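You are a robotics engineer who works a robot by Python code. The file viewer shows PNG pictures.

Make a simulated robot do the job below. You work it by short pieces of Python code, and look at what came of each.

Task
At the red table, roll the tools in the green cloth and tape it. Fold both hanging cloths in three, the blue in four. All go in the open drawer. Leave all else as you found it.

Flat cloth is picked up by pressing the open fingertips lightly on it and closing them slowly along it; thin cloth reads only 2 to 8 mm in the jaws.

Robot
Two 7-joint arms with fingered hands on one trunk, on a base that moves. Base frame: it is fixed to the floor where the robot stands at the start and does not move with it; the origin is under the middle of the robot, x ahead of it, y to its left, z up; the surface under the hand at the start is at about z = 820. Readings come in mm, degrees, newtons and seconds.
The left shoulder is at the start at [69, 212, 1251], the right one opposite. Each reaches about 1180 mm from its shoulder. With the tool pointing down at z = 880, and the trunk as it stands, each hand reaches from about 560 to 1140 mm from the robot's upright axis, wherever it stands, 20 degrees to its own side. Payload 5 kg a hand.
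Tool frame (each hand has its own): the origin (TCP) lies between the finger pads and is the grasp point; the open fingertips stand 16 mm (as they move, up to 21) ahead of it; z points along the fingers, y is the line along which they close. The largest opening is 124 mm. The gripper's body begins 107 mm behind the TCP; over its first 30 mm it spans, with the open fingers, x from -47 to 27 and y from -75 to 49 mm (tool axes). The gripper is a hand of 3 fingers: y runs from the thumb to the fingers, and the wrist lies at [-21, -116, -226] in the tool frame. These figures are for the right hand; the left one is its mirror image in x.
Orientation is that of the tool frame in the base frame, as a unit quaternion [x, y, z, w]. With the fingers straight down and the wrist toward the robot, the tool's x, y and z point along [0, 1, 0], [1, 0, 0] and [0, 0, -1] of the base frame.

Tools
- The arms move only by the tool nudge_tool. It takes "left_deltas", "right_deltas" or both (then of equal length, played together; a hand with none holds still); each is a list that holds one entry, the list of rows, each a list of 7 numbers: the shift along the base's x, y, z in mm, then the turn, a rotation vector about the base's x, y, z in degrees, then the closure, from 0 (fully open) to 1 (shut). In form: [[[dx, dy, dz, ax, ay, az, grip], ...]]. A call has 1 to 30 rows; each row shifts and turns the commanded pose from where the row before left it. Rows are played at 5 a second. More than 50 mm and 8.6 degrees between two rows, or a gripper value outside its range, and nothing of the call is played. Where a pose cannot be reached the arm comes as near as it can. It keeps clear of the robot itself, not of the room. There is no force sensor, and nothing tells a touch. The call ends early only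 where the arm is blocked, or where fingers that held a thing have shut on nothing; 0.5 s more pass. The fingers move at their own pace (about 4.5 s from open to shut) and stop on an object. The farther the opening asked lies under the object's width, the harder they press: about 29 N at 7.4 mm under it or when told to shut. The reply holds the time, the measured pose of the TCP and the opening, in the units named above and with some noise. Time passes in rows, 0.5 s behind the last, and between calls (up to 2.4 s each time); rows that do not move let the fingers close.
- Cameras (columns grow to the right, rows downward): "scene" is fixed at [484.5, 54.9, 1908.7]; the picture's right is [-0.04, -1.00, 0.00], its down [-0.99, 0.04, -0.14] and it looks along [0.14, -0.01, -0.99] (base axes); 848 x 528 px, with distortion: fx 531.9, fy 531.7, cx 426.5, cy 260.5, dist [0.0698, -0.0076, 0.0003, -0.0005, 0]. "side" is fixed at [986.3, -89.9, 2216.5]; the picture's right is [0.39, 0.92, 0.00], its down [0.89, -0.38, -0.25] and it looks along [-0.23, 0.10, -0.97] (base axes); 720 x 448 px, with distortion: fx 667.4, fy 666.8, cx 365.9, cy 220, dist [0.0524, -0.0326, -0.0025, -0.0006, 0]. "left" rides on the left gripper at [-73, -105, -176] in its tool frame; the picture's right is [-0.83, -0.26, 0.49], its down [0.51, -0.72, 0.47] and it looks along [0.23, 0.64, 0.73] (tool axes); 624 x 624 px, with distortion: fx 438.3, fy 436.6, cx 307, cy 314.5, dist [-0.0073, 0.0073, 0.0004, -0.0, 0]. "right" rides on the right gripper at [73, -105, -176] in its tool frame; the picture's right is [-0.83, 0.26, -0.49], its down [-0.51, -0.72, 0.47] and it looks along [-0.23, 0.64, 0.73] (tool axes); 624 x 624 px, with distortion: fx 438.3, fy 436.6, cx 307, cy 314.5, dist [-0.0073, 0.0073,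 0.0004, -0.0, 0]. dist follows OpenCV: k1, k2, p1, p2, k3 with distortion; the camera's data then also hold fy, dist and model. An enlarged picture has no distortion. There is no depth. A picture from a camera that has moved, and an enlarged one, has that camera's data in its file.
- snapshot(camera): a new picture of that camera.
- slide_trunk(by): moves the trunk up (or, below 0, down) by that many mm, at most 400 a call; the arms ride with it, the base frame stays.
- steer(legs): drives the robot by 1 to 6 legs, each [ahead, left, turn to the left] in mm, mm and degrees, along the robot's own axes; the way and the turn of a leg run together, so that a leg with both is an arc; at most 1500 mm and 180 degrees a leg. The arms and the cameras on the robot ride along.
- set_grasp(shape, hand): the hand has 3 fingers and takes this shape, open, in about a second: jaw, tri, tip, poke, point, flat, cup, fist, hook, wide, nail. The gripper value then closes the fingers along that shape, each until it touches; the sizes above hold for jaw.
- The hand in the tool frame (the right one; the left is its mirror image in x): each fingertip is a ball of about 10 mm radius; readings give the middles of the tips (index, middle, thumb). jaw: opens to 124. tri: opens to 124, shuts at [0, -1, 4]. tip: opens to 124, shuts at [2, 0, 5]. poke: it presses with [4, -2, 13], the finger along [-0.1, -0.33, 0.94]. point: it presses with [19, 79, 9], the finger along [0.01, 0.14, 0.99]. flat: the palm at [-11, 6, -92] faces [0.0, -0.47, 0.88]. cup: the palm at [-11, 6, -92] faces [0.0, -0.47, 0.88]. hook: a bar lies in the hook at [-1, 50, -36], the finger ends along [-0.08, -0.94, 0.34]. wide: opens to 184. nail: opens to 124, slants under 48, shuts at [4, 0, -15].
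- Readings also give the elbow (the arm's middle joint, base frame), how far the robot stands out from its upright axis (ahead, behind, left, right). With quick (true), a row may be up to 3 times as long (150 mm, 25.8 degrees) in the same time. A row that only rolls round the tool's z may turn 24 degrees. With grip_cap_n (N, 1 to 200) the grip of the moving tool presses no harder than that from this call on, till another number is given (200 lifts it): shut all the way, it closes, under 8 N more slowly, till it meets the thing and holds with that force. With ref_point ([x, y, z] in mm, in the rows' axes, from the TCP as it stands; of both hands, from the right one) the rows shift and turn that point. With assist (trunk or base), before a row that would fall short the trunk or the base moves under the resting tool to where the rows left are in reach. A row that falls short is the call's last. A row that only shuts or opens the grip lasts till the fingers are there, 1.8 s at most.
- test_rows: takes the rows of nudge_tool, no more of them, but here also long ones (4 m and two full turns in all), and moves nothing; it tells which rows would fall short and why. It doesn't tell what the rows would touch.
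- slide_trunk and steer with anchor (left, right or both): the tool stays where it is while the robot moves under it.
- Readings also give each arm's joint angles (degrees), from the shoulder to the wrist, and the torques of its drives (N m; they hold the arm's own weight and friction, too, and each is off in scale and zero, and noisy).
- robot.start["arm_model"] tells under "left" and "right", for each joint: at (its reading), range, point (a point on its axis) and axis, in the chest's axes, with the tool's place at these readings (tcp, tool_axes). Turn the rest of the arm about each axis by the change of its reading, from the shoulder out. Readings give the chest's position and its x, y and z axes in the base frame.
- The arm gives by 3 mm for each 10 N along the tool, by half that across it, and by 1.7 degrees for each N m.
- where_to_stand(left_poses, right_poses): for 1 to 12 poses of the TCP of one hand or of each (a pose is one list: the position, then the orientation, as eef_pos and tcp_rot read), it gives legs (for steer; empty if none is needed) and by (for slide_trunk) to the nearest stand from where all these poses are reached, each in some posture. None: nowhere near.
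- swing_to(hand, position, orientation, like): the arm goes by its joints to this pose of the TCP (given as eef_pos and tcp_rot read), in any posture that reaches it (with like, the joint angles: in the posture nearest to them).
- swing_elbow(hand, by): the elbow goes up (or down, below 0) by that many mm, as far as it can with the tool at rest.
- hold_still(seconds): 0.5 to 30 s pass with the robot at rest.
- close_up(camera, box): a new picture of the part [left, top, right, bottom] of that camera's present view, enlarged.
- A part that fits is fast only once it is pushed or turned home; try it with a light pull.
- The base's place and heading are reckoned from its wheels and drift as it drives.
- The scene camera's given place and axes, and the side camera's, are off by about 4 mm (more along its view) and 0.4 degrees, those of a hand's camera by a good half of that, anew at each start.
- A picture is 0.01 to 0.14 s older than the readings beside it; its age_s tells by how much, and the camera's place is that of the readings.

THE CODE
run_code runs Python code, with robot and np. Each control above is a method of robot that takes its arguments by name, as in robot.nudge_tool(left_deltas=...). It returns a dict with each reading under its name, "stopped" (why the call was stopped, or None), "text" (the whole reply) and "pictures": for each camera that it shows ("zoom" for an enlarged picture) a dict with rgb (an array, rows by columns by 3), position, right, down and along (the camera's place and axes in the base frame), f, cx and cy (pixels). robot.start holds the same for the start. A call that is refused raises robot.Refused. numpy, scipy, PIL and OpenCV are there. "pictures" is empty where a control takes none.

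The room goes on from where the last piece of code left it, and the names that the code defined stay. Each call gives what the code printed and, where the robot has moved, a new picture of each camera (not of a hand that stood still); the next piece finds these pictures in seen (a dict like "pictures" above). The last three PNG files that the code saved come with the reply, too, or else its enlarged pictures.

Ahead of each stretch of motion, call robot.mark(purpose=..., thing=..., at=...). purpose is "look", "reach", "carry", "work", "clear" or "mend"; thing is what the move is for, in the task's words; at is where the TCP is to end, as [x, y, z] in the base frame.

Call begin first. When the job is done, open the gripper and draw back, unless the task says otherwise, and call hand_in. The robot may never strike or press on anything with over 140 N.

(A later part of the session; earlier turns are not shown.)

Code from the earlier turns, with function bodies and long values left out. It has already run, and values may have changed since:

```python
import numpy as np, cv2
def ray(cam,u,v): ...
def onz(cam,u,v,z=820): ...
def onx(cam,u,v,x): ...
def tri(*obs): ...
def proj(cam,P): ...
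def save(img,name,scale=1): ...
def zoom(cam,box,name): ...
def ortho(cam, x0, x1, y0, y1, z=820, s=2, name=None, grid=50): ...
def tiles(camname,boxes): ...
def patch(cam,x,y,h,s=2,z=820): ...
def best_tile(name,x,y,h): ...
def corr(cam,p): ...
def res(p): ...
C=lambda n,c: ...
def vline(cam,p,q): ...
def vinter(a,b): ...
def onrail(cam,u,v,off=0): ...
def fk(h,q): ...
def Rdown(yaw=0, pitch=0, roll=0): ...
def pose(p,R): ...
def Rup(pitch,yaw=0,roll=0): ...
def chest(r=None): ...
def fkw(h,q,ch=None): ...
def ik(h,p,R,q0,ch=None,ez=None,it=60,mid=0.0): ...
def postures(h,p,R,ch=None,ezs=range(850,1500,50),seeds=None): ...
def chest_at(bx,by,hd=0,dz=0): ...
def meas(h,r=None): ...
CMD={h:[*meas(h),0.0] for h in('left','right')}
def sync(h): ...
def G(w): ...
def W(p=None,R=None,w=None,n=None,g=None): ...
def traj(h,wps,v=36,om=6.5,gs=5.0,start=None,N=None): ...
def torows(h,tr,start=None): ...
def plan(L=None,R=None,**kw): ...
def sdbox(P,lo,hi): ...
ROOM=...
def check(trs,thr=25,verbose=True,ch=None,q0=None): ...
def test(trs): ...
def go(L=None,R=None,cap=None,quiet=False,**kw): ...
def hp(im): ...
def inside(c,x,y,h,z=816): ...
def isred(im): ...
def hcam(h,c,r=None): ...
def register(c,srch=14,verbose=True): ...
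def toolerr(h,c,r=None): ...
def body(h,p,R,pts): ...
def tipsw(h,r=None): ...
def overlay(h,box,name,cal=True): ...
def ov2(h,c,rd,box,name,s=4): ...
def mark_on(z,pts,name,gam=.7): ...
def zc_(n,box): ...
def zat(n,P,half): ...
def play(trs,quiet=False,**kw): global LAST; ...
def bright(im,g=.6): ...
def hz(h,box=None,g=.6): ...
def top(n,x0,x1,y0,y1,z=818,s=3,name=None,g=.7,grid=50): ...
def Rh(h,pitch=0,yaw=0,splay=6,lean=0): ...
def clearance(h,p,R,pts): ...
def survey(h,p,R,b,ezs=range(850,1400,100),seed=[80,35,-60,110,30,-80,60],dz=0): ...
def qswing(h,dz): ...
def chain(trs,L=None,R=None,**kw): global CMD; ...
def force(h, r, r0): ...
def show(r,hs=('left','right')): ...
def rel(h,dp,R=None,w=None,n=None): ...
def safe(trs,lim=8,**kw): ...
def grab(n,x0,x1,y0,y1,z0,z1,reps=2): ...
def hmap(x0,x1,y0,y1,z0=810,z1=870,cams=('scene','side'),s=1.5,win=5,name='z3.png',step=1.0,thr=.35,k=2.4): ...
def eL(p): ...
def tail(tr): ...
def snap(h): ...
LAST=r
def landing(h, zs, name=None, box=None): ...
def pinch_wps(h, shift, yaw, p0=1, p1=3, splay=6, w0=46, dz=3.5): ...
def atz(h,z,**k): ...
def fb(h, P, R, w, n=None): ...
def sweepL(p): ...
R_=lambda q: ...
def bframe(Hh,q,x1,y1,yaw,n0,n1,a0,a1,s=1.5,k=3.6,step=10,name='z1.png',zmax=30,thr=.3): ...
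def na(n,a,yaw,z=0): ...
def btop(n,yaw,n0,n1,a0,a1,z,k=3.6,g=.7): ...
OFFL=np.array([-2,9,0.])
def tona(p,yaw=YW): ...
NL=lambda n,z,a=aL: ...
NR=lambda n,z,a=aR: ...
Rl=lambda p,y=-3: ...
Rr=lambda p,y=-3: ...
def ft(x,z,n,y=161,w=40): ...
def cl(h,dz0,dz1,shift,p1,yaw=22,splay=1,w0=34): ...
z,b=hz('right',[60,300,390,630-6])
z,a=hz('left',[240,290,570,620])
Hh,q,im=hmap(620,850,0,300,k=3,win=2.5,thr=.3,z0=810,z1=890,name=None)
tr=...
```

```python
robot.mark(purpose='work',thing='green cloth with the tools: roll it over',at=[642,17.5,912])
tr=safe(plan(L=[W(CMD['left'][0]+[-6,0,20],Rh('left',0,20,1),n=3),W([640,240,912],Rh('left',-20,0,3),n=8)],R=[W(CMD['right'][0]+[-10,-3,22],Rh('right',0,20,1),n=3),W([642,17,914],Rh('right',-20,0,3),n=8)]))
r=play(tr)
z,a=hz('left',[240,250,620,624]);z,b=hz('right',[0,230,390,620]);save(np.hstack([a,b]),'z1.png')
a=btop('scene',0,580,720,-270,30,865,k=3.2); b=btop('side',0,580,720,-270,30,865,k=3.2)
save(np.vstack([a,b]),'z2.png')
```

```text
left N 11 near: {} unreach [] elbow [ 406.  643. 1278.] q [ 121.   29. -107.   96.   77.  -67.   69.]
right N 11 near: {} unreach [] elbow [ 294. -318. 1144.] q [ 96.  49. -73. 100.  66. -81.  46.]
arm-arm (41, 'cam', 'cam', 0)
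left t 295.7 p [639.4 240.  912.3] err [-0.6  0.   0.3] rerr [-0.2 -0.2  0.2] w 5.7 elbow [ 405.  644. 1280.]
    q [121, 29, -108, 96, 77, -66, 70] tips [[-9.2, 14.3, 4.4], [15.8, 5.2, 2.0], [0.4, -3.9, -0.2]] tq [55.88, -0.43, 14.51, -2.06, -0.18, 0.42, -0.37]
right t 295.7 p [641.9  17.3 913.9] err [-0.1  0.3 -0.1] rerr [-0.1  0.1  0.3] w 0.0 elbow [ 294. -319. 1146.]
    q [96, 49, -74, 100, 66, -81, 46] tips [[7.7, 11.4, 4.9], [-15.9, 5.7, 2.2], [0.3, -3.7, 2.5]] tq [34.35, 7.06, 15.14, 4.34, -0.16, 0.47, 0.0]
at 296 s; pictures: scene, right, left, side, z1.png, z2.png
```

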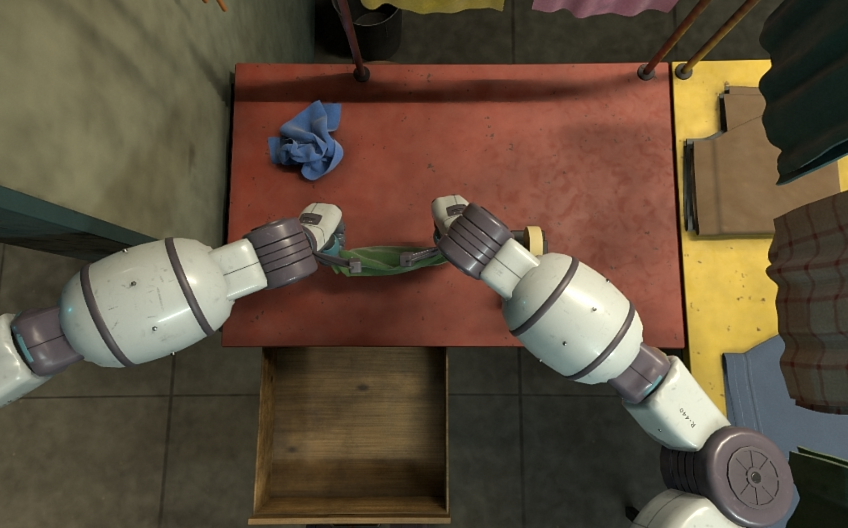

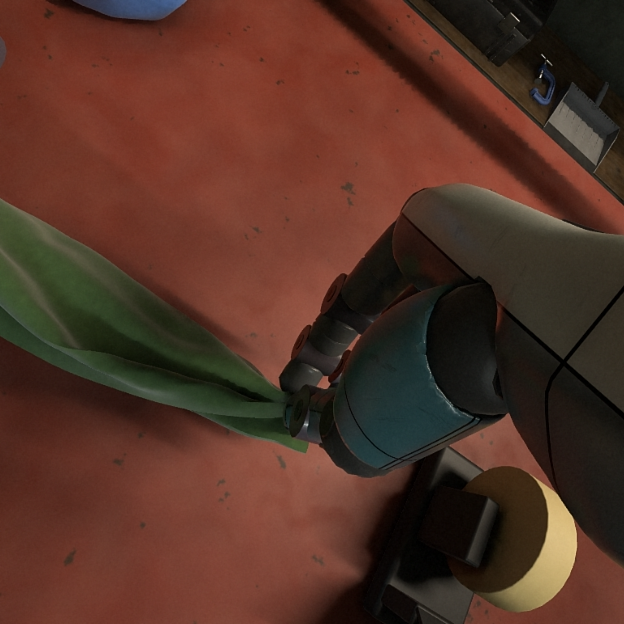

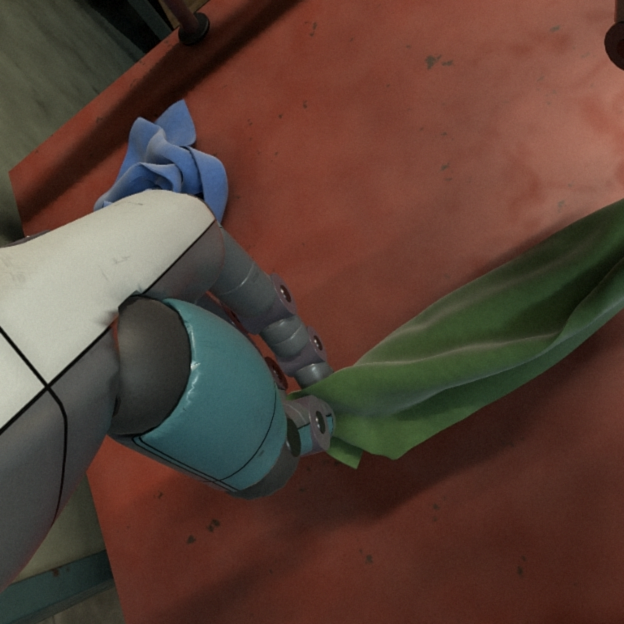

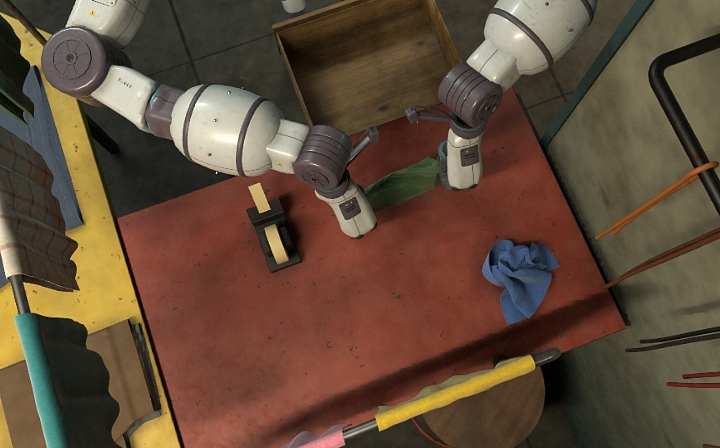

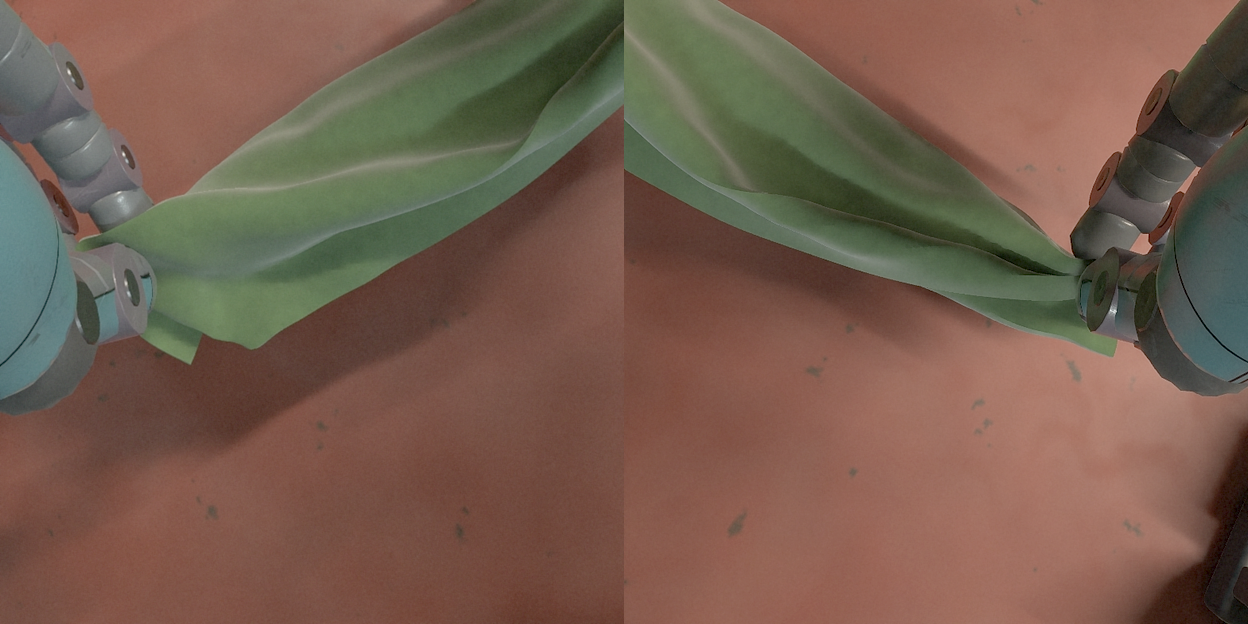

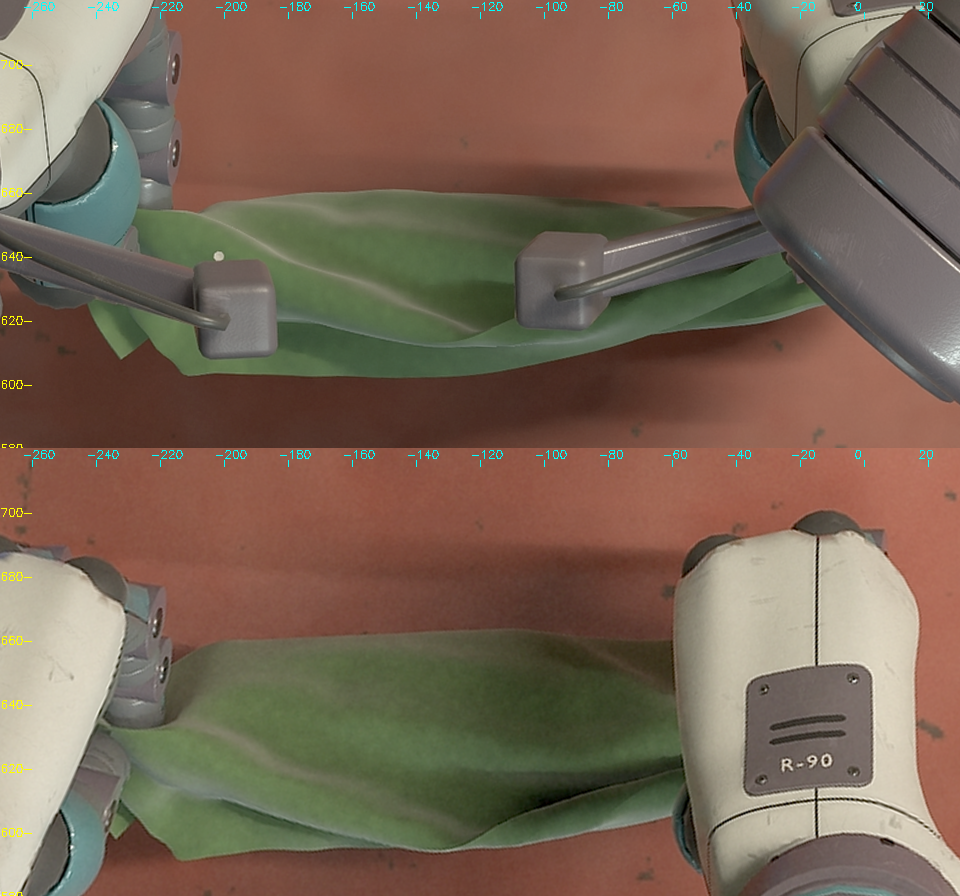

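```python
def wps(h):
    c=CMD[h][0];Rr=Rh(h,-20,0,3)
    return [W(c+[6,0,-27],Rr,n=3.5),W(c+[34,0,-36],Rr,n=3.5),W(c+[62,0,-47],Rr,n=3.5),W(c+[84,0,-62],Rh(h,-14,0,3),n=4)]
robot.mark(purpose='work',thing='green cloth with the tools: roll it over',at=[726,17,852])
tr=safe(plan(L=wps('left'),R=wps('right')))
r=play(tr)
z,a=hz('left',[240,250,620,624]);z,b=hz('right',[0,230,390,620]);save(np.hstack([a,b]),'z1.png')
a=btop('scene',0,630,770,-270,30,838,k=3.2); b=btop('side',0,630,770,-270,30,838,k=3.2)
save(np.vstack([a,b]),'z2.png')
```

```text
left N 15 near: {'wall': (17, 'fore', 10)} unreach [] elbow [ 421.  607. 1240.] q [ 116.   24. -109.   83.   71.  -59.   66.]
right N 15 near: {} unreach [] elbow [ 320. -282. 1119.] q [ 94.  43. -75.  87.  59. -71.  42.]
arm-arm (48, 'cam', 'cam', 0)
left t 299.3 p [723.5 240.  850.4] err [-0.5  0.   0.4] rerr [-0.  -0.1 -0. ] w 5.7 elbow [ 421.  607. 1241.]
    q [116, 24, -109, 84, 70, -59, 66] tips [[-9.2, 14.3, 4.4], [15.8, 5.2, 2.0], [0.4, -3.9, -0.2]] tq [59.58, -0.5, 13.76, -2.42, -0.33, 0.5, -0.29]
right t 299.3 p [726.   17.1 851.6] err [ 0.   0.1 -0.4] rerr [-0.2 -0.  -0. ] w 0.0 elbow [ 320. -281. 1117.]
    q [94, 43, -75, 87, 59, -71, 42] tips [[7.7, 11.4, 4.9], [-15.6, 4.9, 2.9], [0.3, -3.7, 2.5]] tq [36.28, 6.67, 15.65, 5.01, -0.36, 1.0, -0.01]
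at 299 s; pictures: scene, right, left, side, z1.png, z2.png
```

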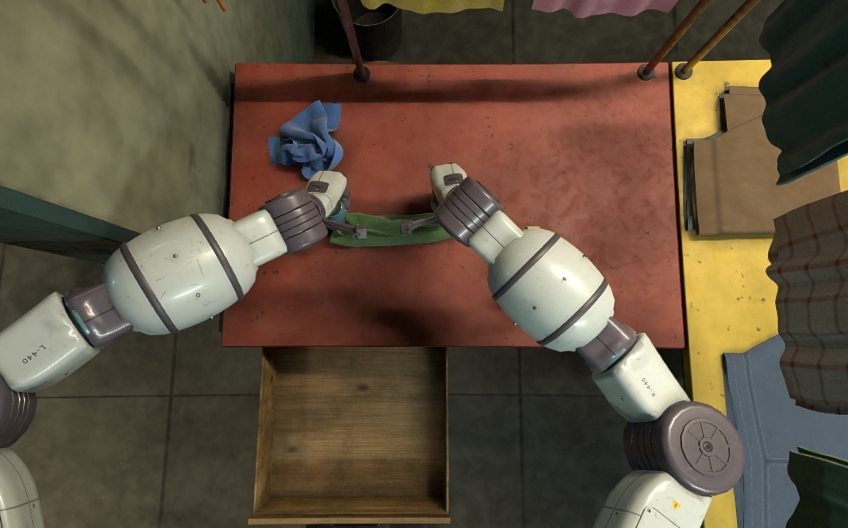

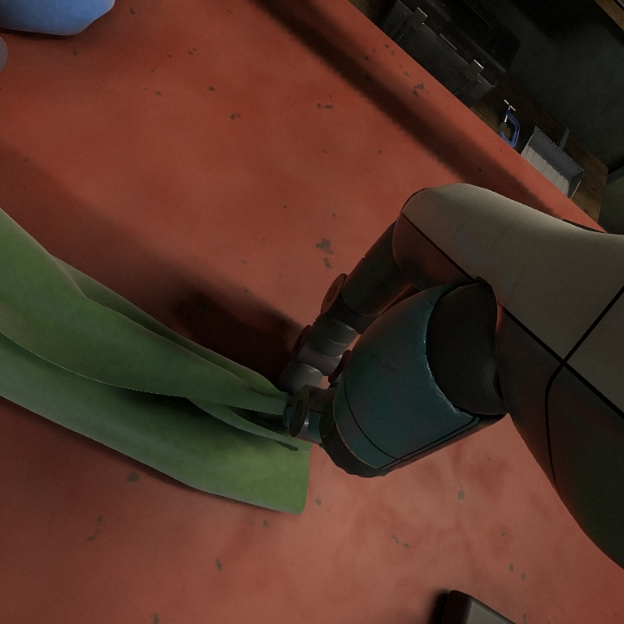

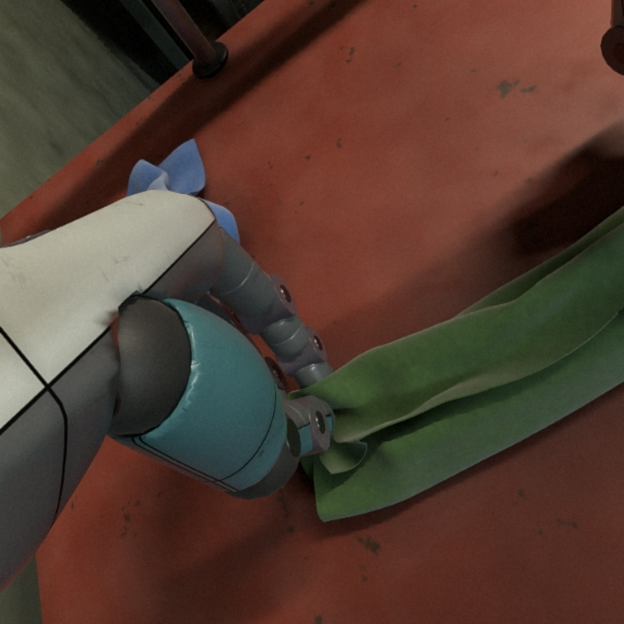

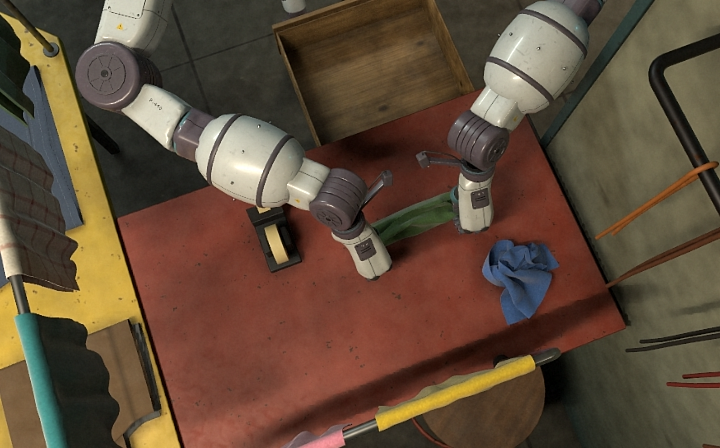

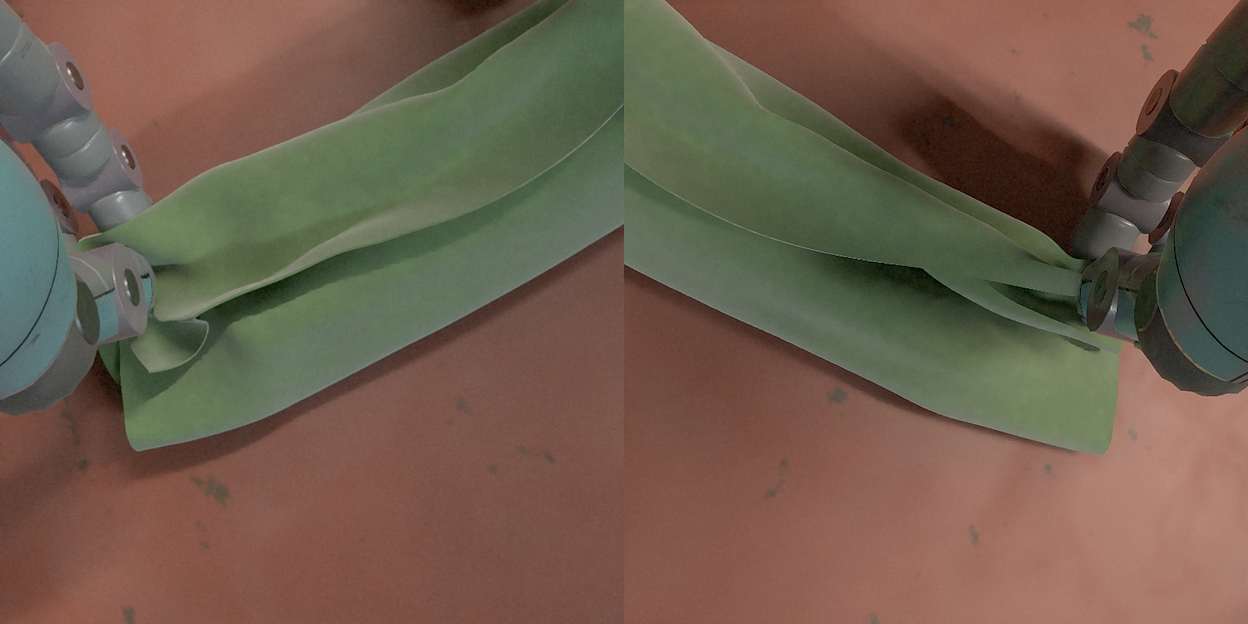

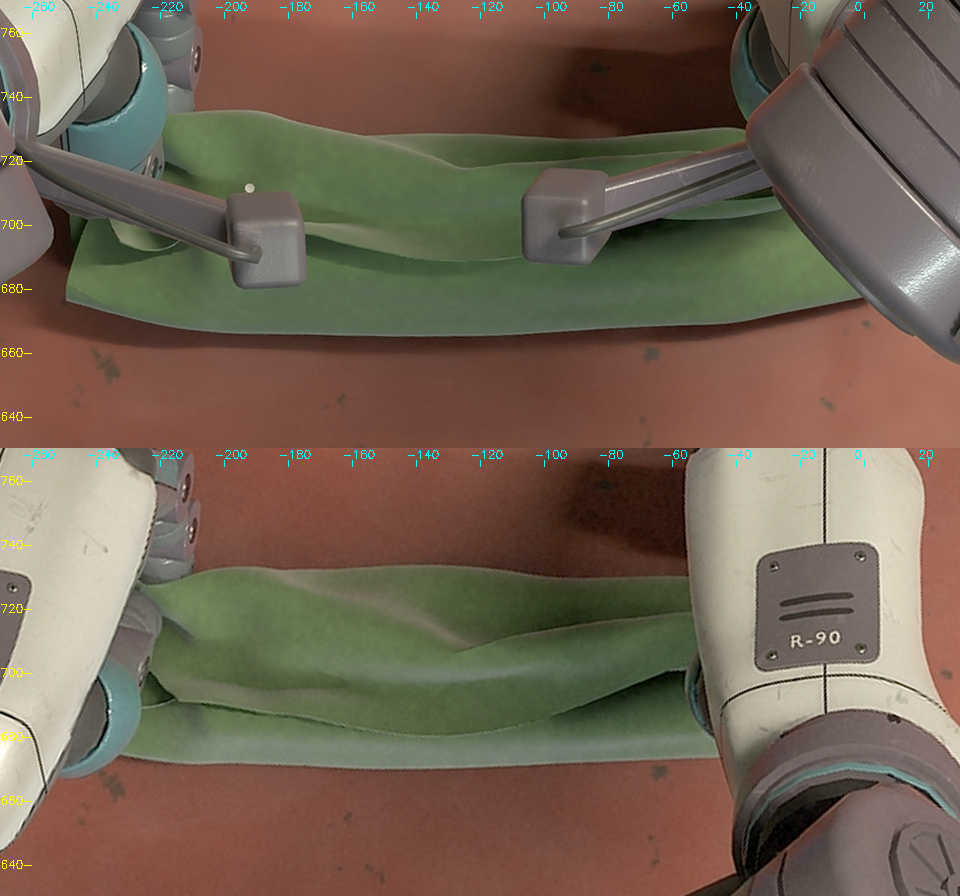

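```python
def wps(h,dz):
    c=CMD[h][0]
    return [W(c+[-3,0,-4+dz],Rh(h,-4,0,3),8,n=3),W(c+[-12,0,-7+dz],Rh(h,6,0,3),26,n=4),W(c+[-22,0,-7+dz],Rh(h,12,0,3),42,n=4),W(c+[-30,0,8],Rh(h,14,0,3),46,n=3),W(c+[-40,0,40],Rh(h,14,0,6),46,n=3)]
robot.mark(purpose='clear',thing='green roll',at=[686,17,892])
tr=safe(plan(L=wps('left',0),R=wps('right',-2)))
r=play(tr)
z,a=hz('left',[240,200,620,580]);z,b=hz('right',[0,200,390,590]);save(np.hstack([a,b]),'z1.png')
a=btop('scene',0,630,770,-270,30,838,k=3.2); b=btop('side',0,630,770,-270,30,838,k=3.2)
save(np.vstack([a,b]),'z2.png')
Hh,q,im=hmap(640,760,-20,270,k=3.6,win=2.5,thr=.3,z0=810,z1=865,name='z3.png')
```

```text
left N 17 near: {'wall': (22, 'fore', 0)} unreach [] elbow [ 396.  665. 1247.] q [ 118.   32. -113.  108.   28.  -64.   95.]
right N 17 near: {} unreach [] elbow [ 236. -354. 1109.] q [ 86.  55. -73. 111.  27. -58.  61.]
arm-arm (48, 'cam', 'cam', 0)
left t 303.3 p [684.3 239.6 889.8] err [ 0.3 -0.4 -0.2] rerr [ 0.1 -0.2  0.1] w 46.8 elbow [ 396.  665. 1244.]
    q [117, 32, -113, 108, 28, -64, 95] tips [[-9.2, 33.4, 4.5], [16.1, 33.6, 5.0], [-0.3, -33.9, 2.7]] tq [52.95, 0.51, 14.19, 0.21, -0.76, 0.07, -0.28]
right t 303.3 p [686.2  17.3 891.5] err [ 0.2  0.3 -0.5] rerr [ 0.1  0.  -0.1] w 44.2 elbow [ 237. -355. 1109.]
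    q [87, 55, -74, 112, 27, -58, 62] tips [[9.5, 33.1, 5.3], [-16.1, 32.5, 4.3], [0.0, -34.5, 4.0]] tq [29.99, 11.31, 15.19, 6.97, -1.13, 1.04, 0.16]
at 303 s; pictures: scene, right, left, side, z1.png, z2.png, z3.png
```

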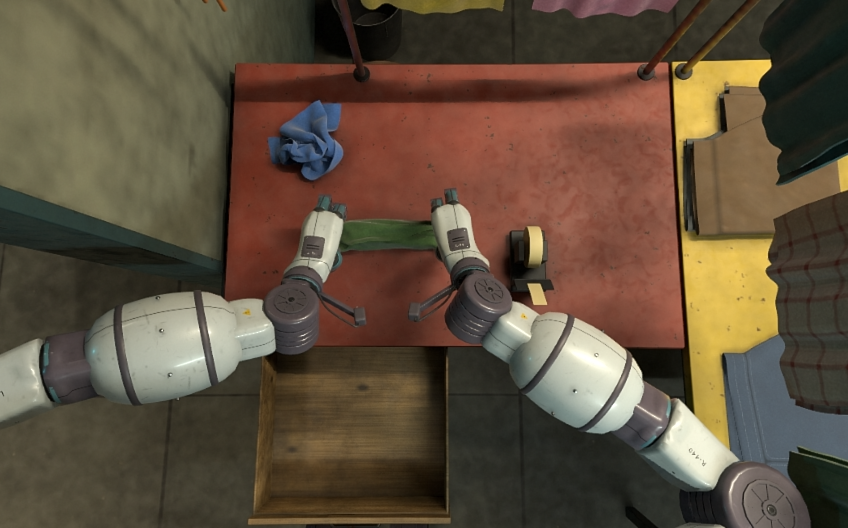

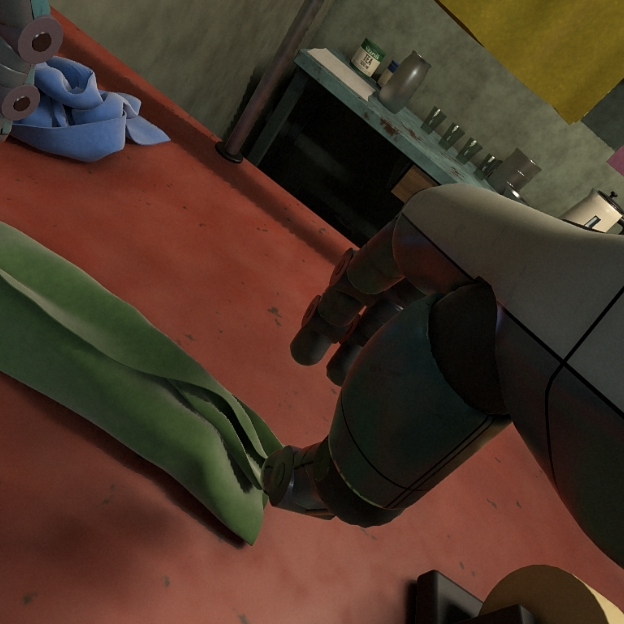

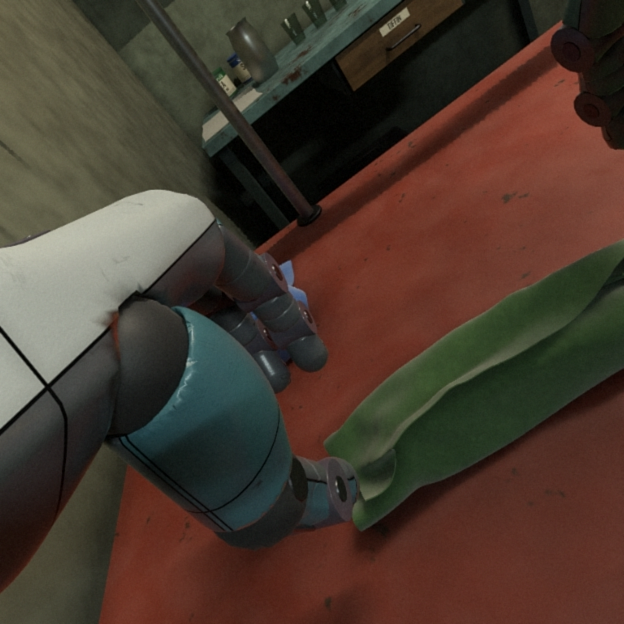

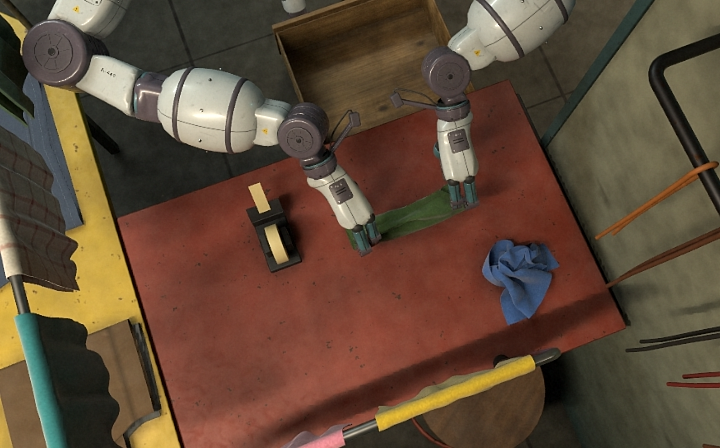

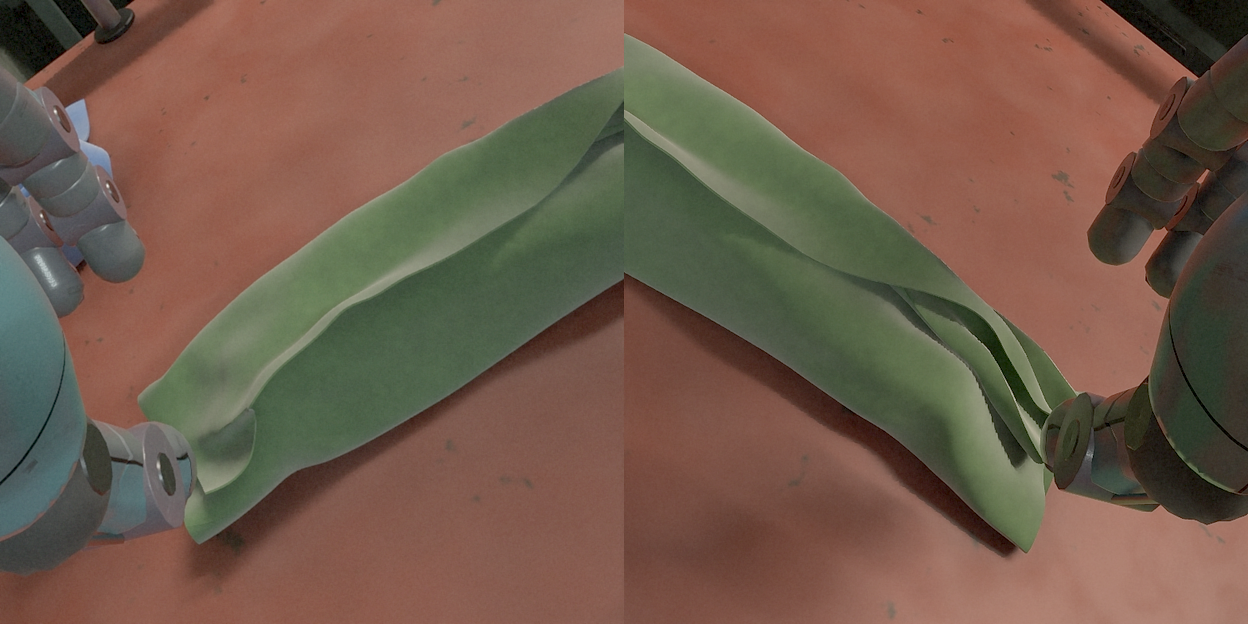

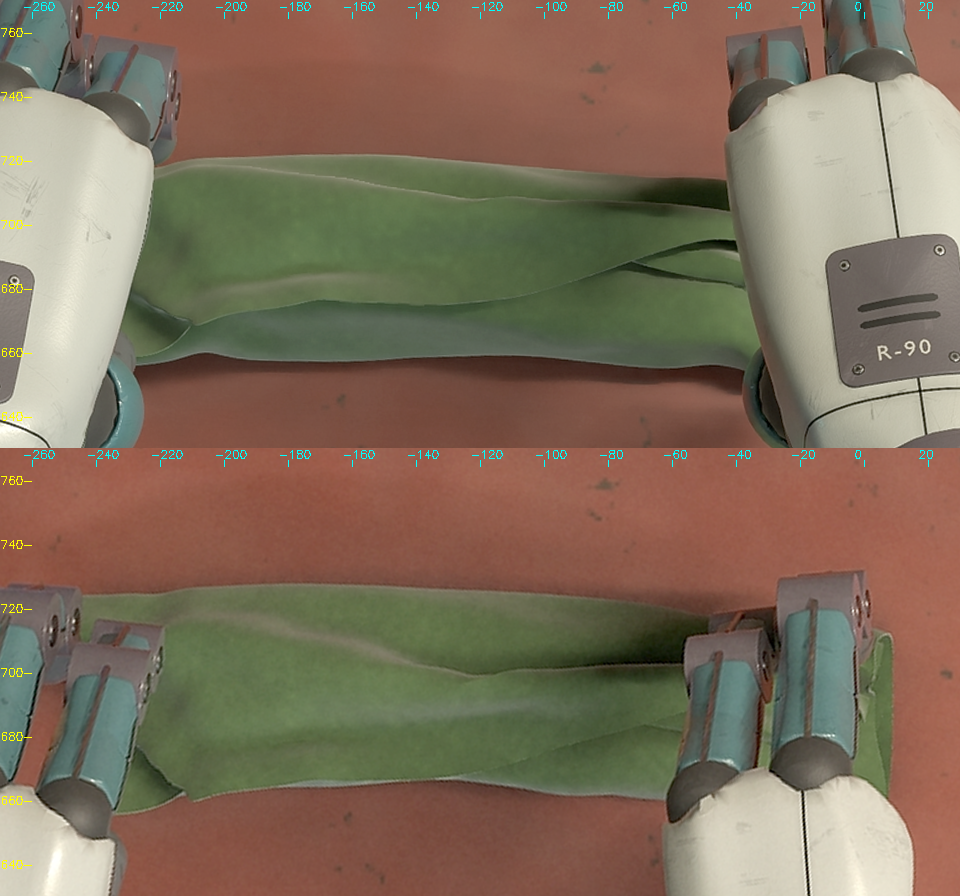

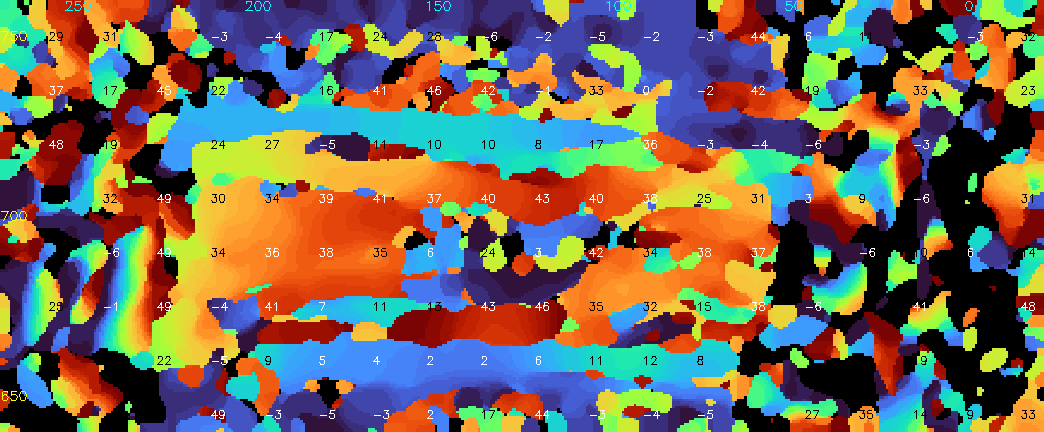

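```python
print(ROOM)
a=bright(zat('scene',[555,-147,905],22)['rgb'],.7);b=bright(zat('side',[555,-147,905],24)['rgb'],.7)
print(a.shape,b.shape)
save(a,'z1.png');save(b,'z2.png')
```

```text
{'table': ([457, -435, 780], [1057, 490, 816]), 'ytable': ([20, -1100, 780], [1060, -440, 835]), 'wall': ([595, 515, 0], [3000, 560, 2500]), 'sidecloth': ([100, -490, 1060], [1000, -440, 1310]), 'rail': ([1015, -385, 1275], [1045, 220, 1302]), 'postL': ([1022, 208, 816], [1044, 230, 1300]), 'postR': ([1022, -395, 816], [1044, -373, 1300]), 'postY': ([1022, -473, 816], [1044, -451, 1300]), 'postY2': ([20, -475, 816], [42, -453, 1300]), 'strap': ([880, 320, 1235], [1400, 370, 1800]), 'disp': ([562, -163, 816], [695, -88, 915]), 'tape': ([533, -138, 880], [580, -112, 942]), 'drR': ([110, 28, 640], [460, 42, 762]), 'drL': ([110, 424, 640], [460, 440, 762]), 'drF': ([108, 28, 630], [131, 440, 775])}
(527, 848, 3) (450, 720, 3)
at 303 s; pictures: z1.png, z2.png
```

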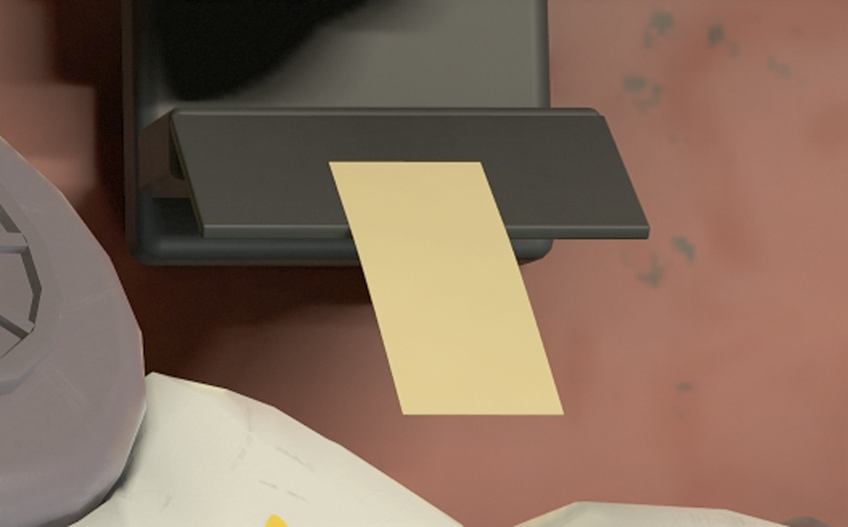

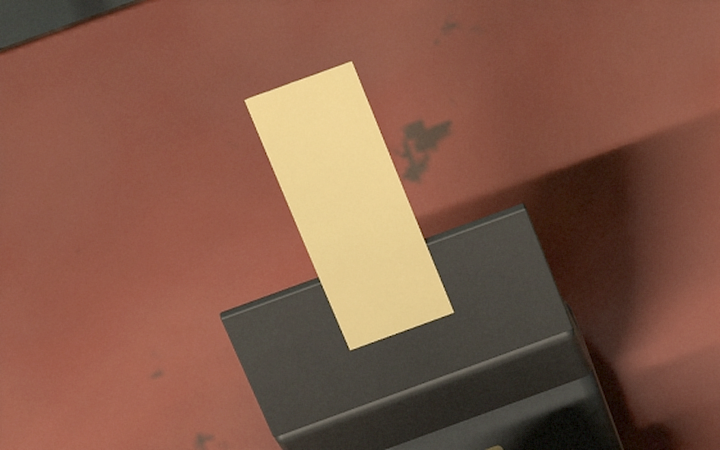

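```python
b=(-96,228.6)
ez=range(800,1200,50)
for nm,p,R in [('now',CMD['right'][0],CMD['right'][1]),('grasp',[534,-143,934],Rh('right',37,-2.6,0)),('lay45',[655,138,872],Rh('right',45,0,0)),('lay55',[650,138,868],Rh('right',55,0,0)),('lay62',[648,138,866],Rh('right',62,0,0)),('press',[670,138,845],Rh('right',25,0,0))]:
    print(nm)
    for o in survey('right',p,R,b,ezs=ez):print('   ',o)
for yaw,pit in[(-30,10),(-45,15),(-60,15),(-80,10),(-45,30)]:
    print('left',yaw,pit)
    for o in survey('left',[700,146,852],Rh('left',pit,yaw,0),b,ezs=range(1050,1350,100),seed=LAST['left_joint angles']):print('   ',o)
```

```text
now
    ([174, -159, 850], -77, {})
    ([184, -237, 900], -73, {})
    ([197, -286, 950], -69, {})
    ([210, -320, 1000], -66, {})
    ([224, -342, 1050], -62, {'sidecloth': 40})
    ([238, -356, 1100], -59, {'sidecloth': 27})
    ([253, -362, 1150], -56, {'sidecloth': 21})
grasp
    ([-64, -142, 800], -53, {})
    ([-84, -240, 850], -48, {})
    ([-86, -304, 900], -46, {})
    ([-79, -353, 950], -45, {})
    ([-67, -390, 1000], -45, {'postY2': 28})
    ([-50, -418, 1050], -46, {'postY2': -2})
    ([-30, -439, 1100], -47, {'sidecloth': 24, 'postY2': -30})
    ([-5, -452, 1150], -49, {'sidecloth': 5, 'postY2': -58})
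lay45
    ([70, -119, 800], -47, {})
    ([123, -203, 850], -55, {})
    ([168, -249, 900], -61, {})
    ([209, -276, 950], -66, {})
    ([247, -291, 1000], -71, {})
    ([282, -294, 1050], -75, {})
    ([315, -288, 1100], -78, {})
    ([346, -273, 1150], -81, {})
lay55
    ([47, -132, 800], -39, {'table': 41, 'drR': 20})
    ([107, -213, 850], -51, {'table': 41})
    ([159, -256, 900], -60, {'table': 41})
    ([206, -279, 950], -67, {'table': 41})
    ([249, -289, 1000], -74, {'table': 41})
    ([290, -287, 1050], -79, {'table': 41})
    ([328, -274, 1100], -85, {'table': 41})
    ([364, -249, 1150], -90, {'table': 41})
lay62
    ([37, -136, 800], -36, {'table': 23, 'drR': 1, 'drF': 42})
    ([102, -215, 850], -50, {'table': 23, 'drR': 24})
    ([157, -256, 900], -60, {'table': 23, 'drR': 40})
    ([208, -277, 950], -69, {'table': 23})
    ([255, -283, 1000], -77, {'table': 23})
    ([299, -277, 1050], -84, {'table': 23})
    ([341, -258, 1100], -91, {'table': 23})
    ([379, -226, 1150], -97, {'table': 23})
press
    ([119, -65, 800], -65, {'drR': 30, 'drF': 26})
    ([165, -168, 850], -68, {})
    ([202, -221, 900], -69, {})
    ([234, -255, 950], -70, {})
    ([263, -275, 1000], -70, {})
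    ([291, -286, 1050], -70, {})
    ([317, -287, 1100], -70, {})
    ([341, -280, 1150], -70, {})
left -30 10
    ([367, 631, 1050], -55, {})
    ([402, 636, 1150], -47, {})
    ([425, 608, 1250], -38, {})
left -45 15
    ([355, 654, 1050], -41, {})
    ([391, 659, 1150], -31, {'wall': 40})
    ([417, 629, 1250], -21, {'wall': 37})
left -60 15
    ([357, 651, 1050], -38, {'wall': 28})
    ([391, 658, 1150], -24, {'wall': 14})
    ([417, 629, 1250], -9, {'wall': 11})
left -80 10
    ([377, 610, 1050], -53, {'wall': 4})
    ([407, 624, 1150], -38, {'wall': -8})
    ([429, 597, 1250], -26, {'wall': -3})
left -45 30
    ([335, 686, 1050], -24, {})
    ([378, 680, 1150], -21, {})
    ([413, 637, 1250], -25, {'wall': 44})
at 303 s; pictures: none, as the robot has not moved
```

```python
RT_=Rh('right',37,-2.6,0)
robot.mark(purpose='reach',thing='tape strip',at=[534,-143,934])
q=qswing('right',-190)
tr=plan(R=[W([600,-25,925],Rh('right',26,-2,3),36),W([534,-105,935],RT_,30)])
check(tr,q0={'right':q})
r=robot.swing_elbow(hand='right',by=-190);LAST=r;show(r,['right']);sync('right')
tr=safe(plan(R=[W([600,-25,925],Rh('right',26,-2,3),36),W([534,-105,935],RT_,30)]),lim=-5)
r=play(tr)
z,b=hz('right',[180,280,440,540]);save(b,'z1.png')
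a=btop('scene',0,630,770,-270,30,838,k=3.2); b=btop('side',0,630,770,-270,30,838,k=3.2)
save(np.vstack([a,b]),'z2.png')
```

```text
right N 8 near: {} unreach [] elbow [ -58. -346.  940.] q [ 14.  50.  -2. 136.  -1. -50.  51.]
arm-arm (66, 'cam', 'cam', 0)
right t 305.4 p [685.8  17.3 891.4] err [-0.2  0.3 -0.6] rerr [0.2 0.2 0.1] w 44.2 elbow [ 186. -259.  925.]
    q [55, 38, -29, 111, 22, -71, 32] tips [[9.5, 33.1, 5.3], [-16.1, 32.5, 4.3], [0.0, -34.5, 4.0]] tq [28.37, 14.73, 11.44, 13.93, -0.7, 1.49, 0.29]
right N 8 near: {} unreach [] elbow [ -56. -355.  951.] q [ 15.  52.  -3. 136.  -2. -50.  53.]
arm-arm (66, 'cam', 'cam', 0)
right t 307.6 p [ 534.5 -105.   935.5] err [ 0.5 -0.   0.5] rerr [-0.3 -0.  -0.2] w 29.9 elbow [ -57. -349.  945.]
    q [15, 50, -3, 136, -2, -50, 52] tips [[9.6, 23.7, 4.2], [-14.8, 25.1, 3.5], [-0.1, -24.8, 2.6]] tq [10.79, 26.45, 10.95, 13.99, -1.22, 1.41, 0.18]
at 308 s; pictures: scene, right, side, z1.png, z2.png
```

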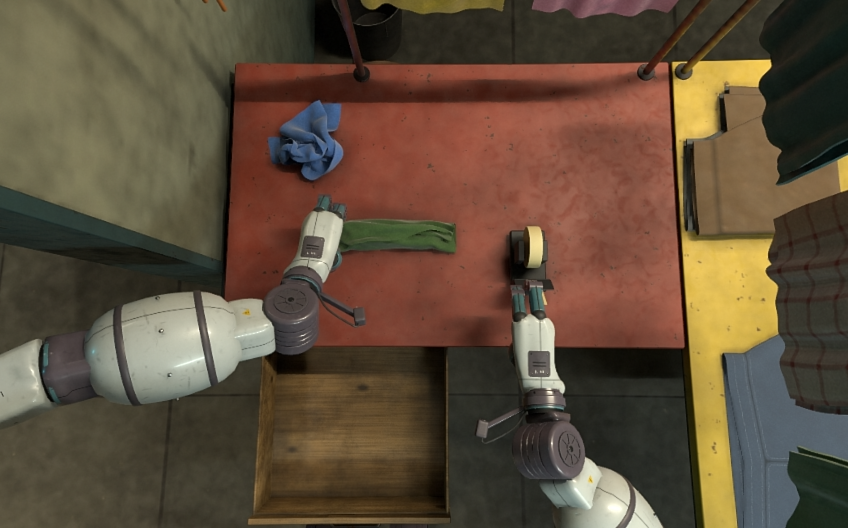

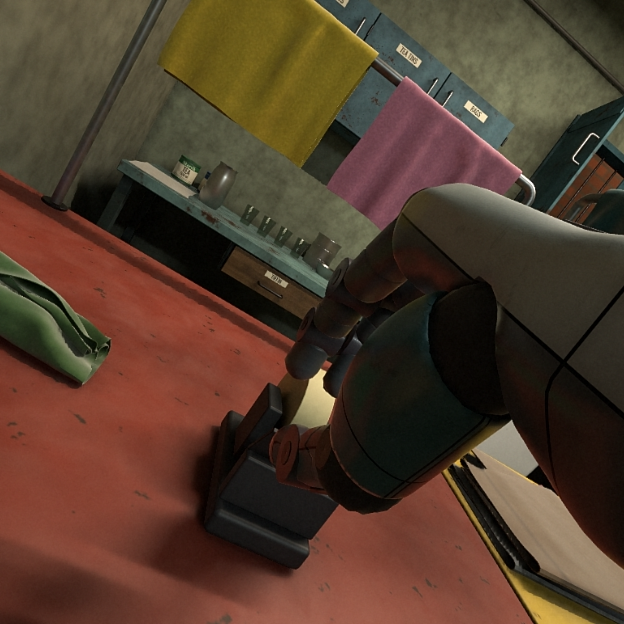

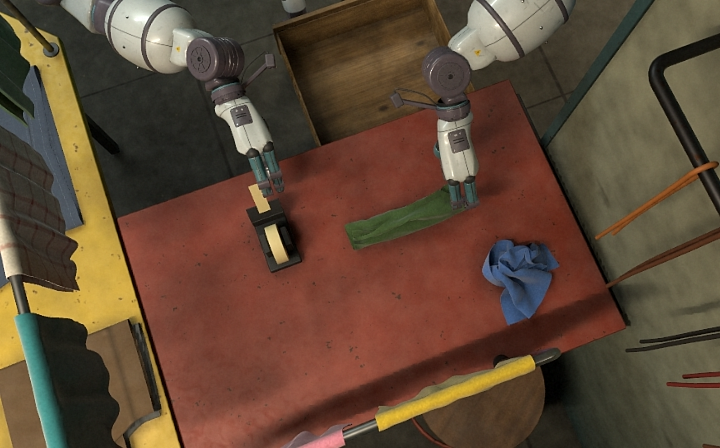

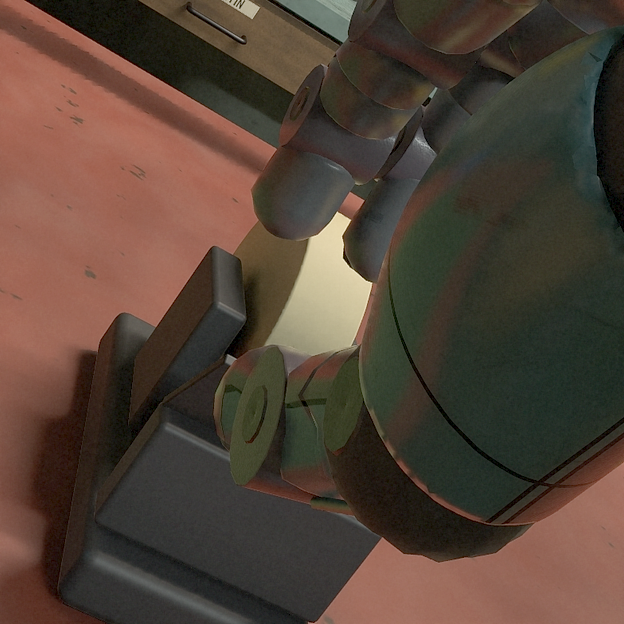

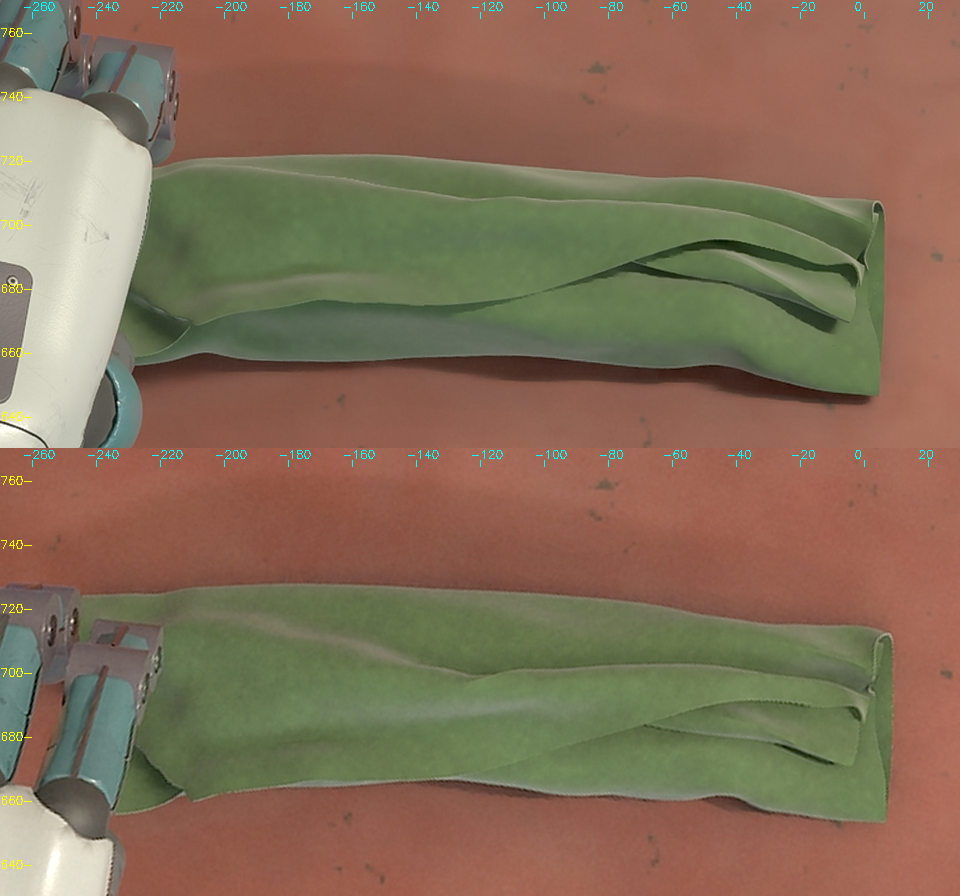

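```python
z=zat('side',[545,-130,925],26);b=bright(z['rgb'],.7)
for t in tipsw('right'):
    u=proj(z,t)[0];cv2.circle(b,(int(u[0]),int(u[1])),3,(255,0,0),-1)
for P in([530,-134,939],[530,-158,939],[573.5,-136,882],[573.5,-160,882]):
    u=proj(z,P)[0];cv2.circle(b,(int(u[0]),int(u[1])),3,(0,255,255),-1)
save(b,'z1.png')
z,b=hz('right',[0,250,140,390]);save(b,'z2.png')
print(tipsw('right').round())
```

```text
[[ 556.  -96.  946.]
 [ 556. -121.  948.]
 [ 516. -104.  918.]]
at 308 s; pictures: z1.png, z2.png
```

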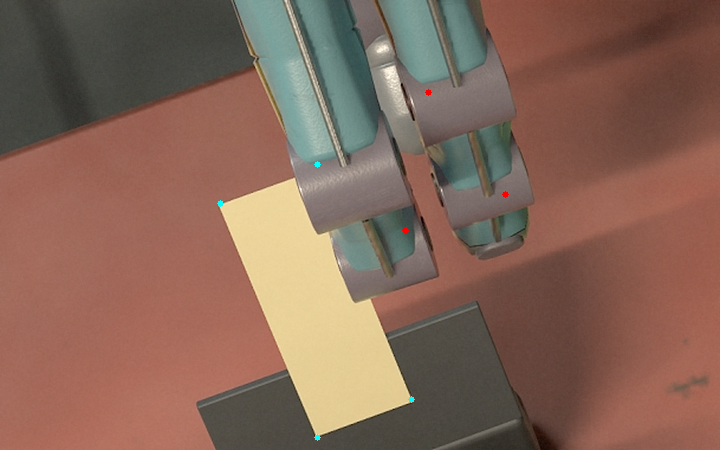

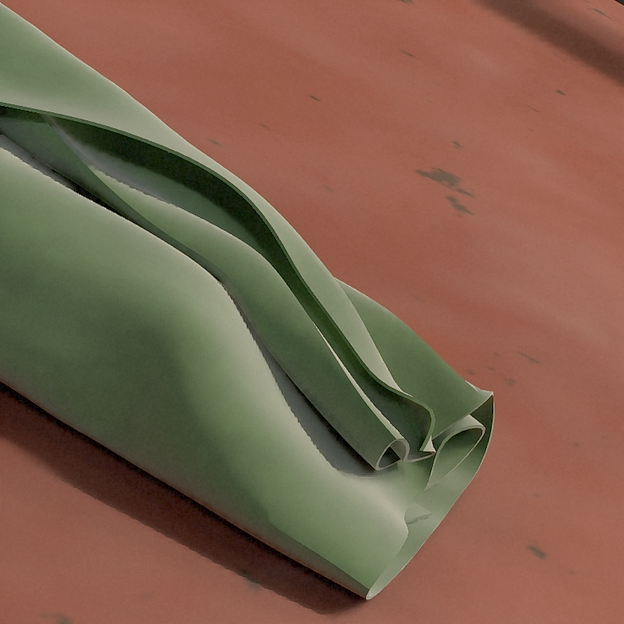

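```python
tr=safe(plan(R=[W([534,-128,934.5],RT_,26,n=3),W([534,-140,934],RT_,18,n=3),W(None,None,0,n=5),W(None,None,n=3)]),lim=-40)
r=play(tr,grip_cap_n=15)
z,b=hz('right',[220,320,400,500]);save(b,'z1.png')
z=zat('side',[545,-146,925],26);save(bright(z['rgb'],.7),'z2.png')
```

```text
right N 14 near: {} unreach [] elbow [ -74. -367.  970.] q [ 10.  54.   2. 134.   1. -46.  53.]
arm-arm (239, 'cam', 'cam', 0)
right t 313.5 p [ 534.  -139.9  934.1] err [0.  0.1 0.1] rerr [-0.4 -0.1 -0.3] w 0.3 elbow [ -74. -366.  968.]
    q [10, 53, 2, 134, 0, -46, 54] tips [[7.3, 9.3, 4.1], [-15.9, 1.2, 2.6], [0.0, -7.3, 2.2]] tq [10.24, 29.46, 10.93, 14.41, -0.92, 1.48, 0.39]
at 314 s; pictures: scene, right, side, z1.png, z2.png
```

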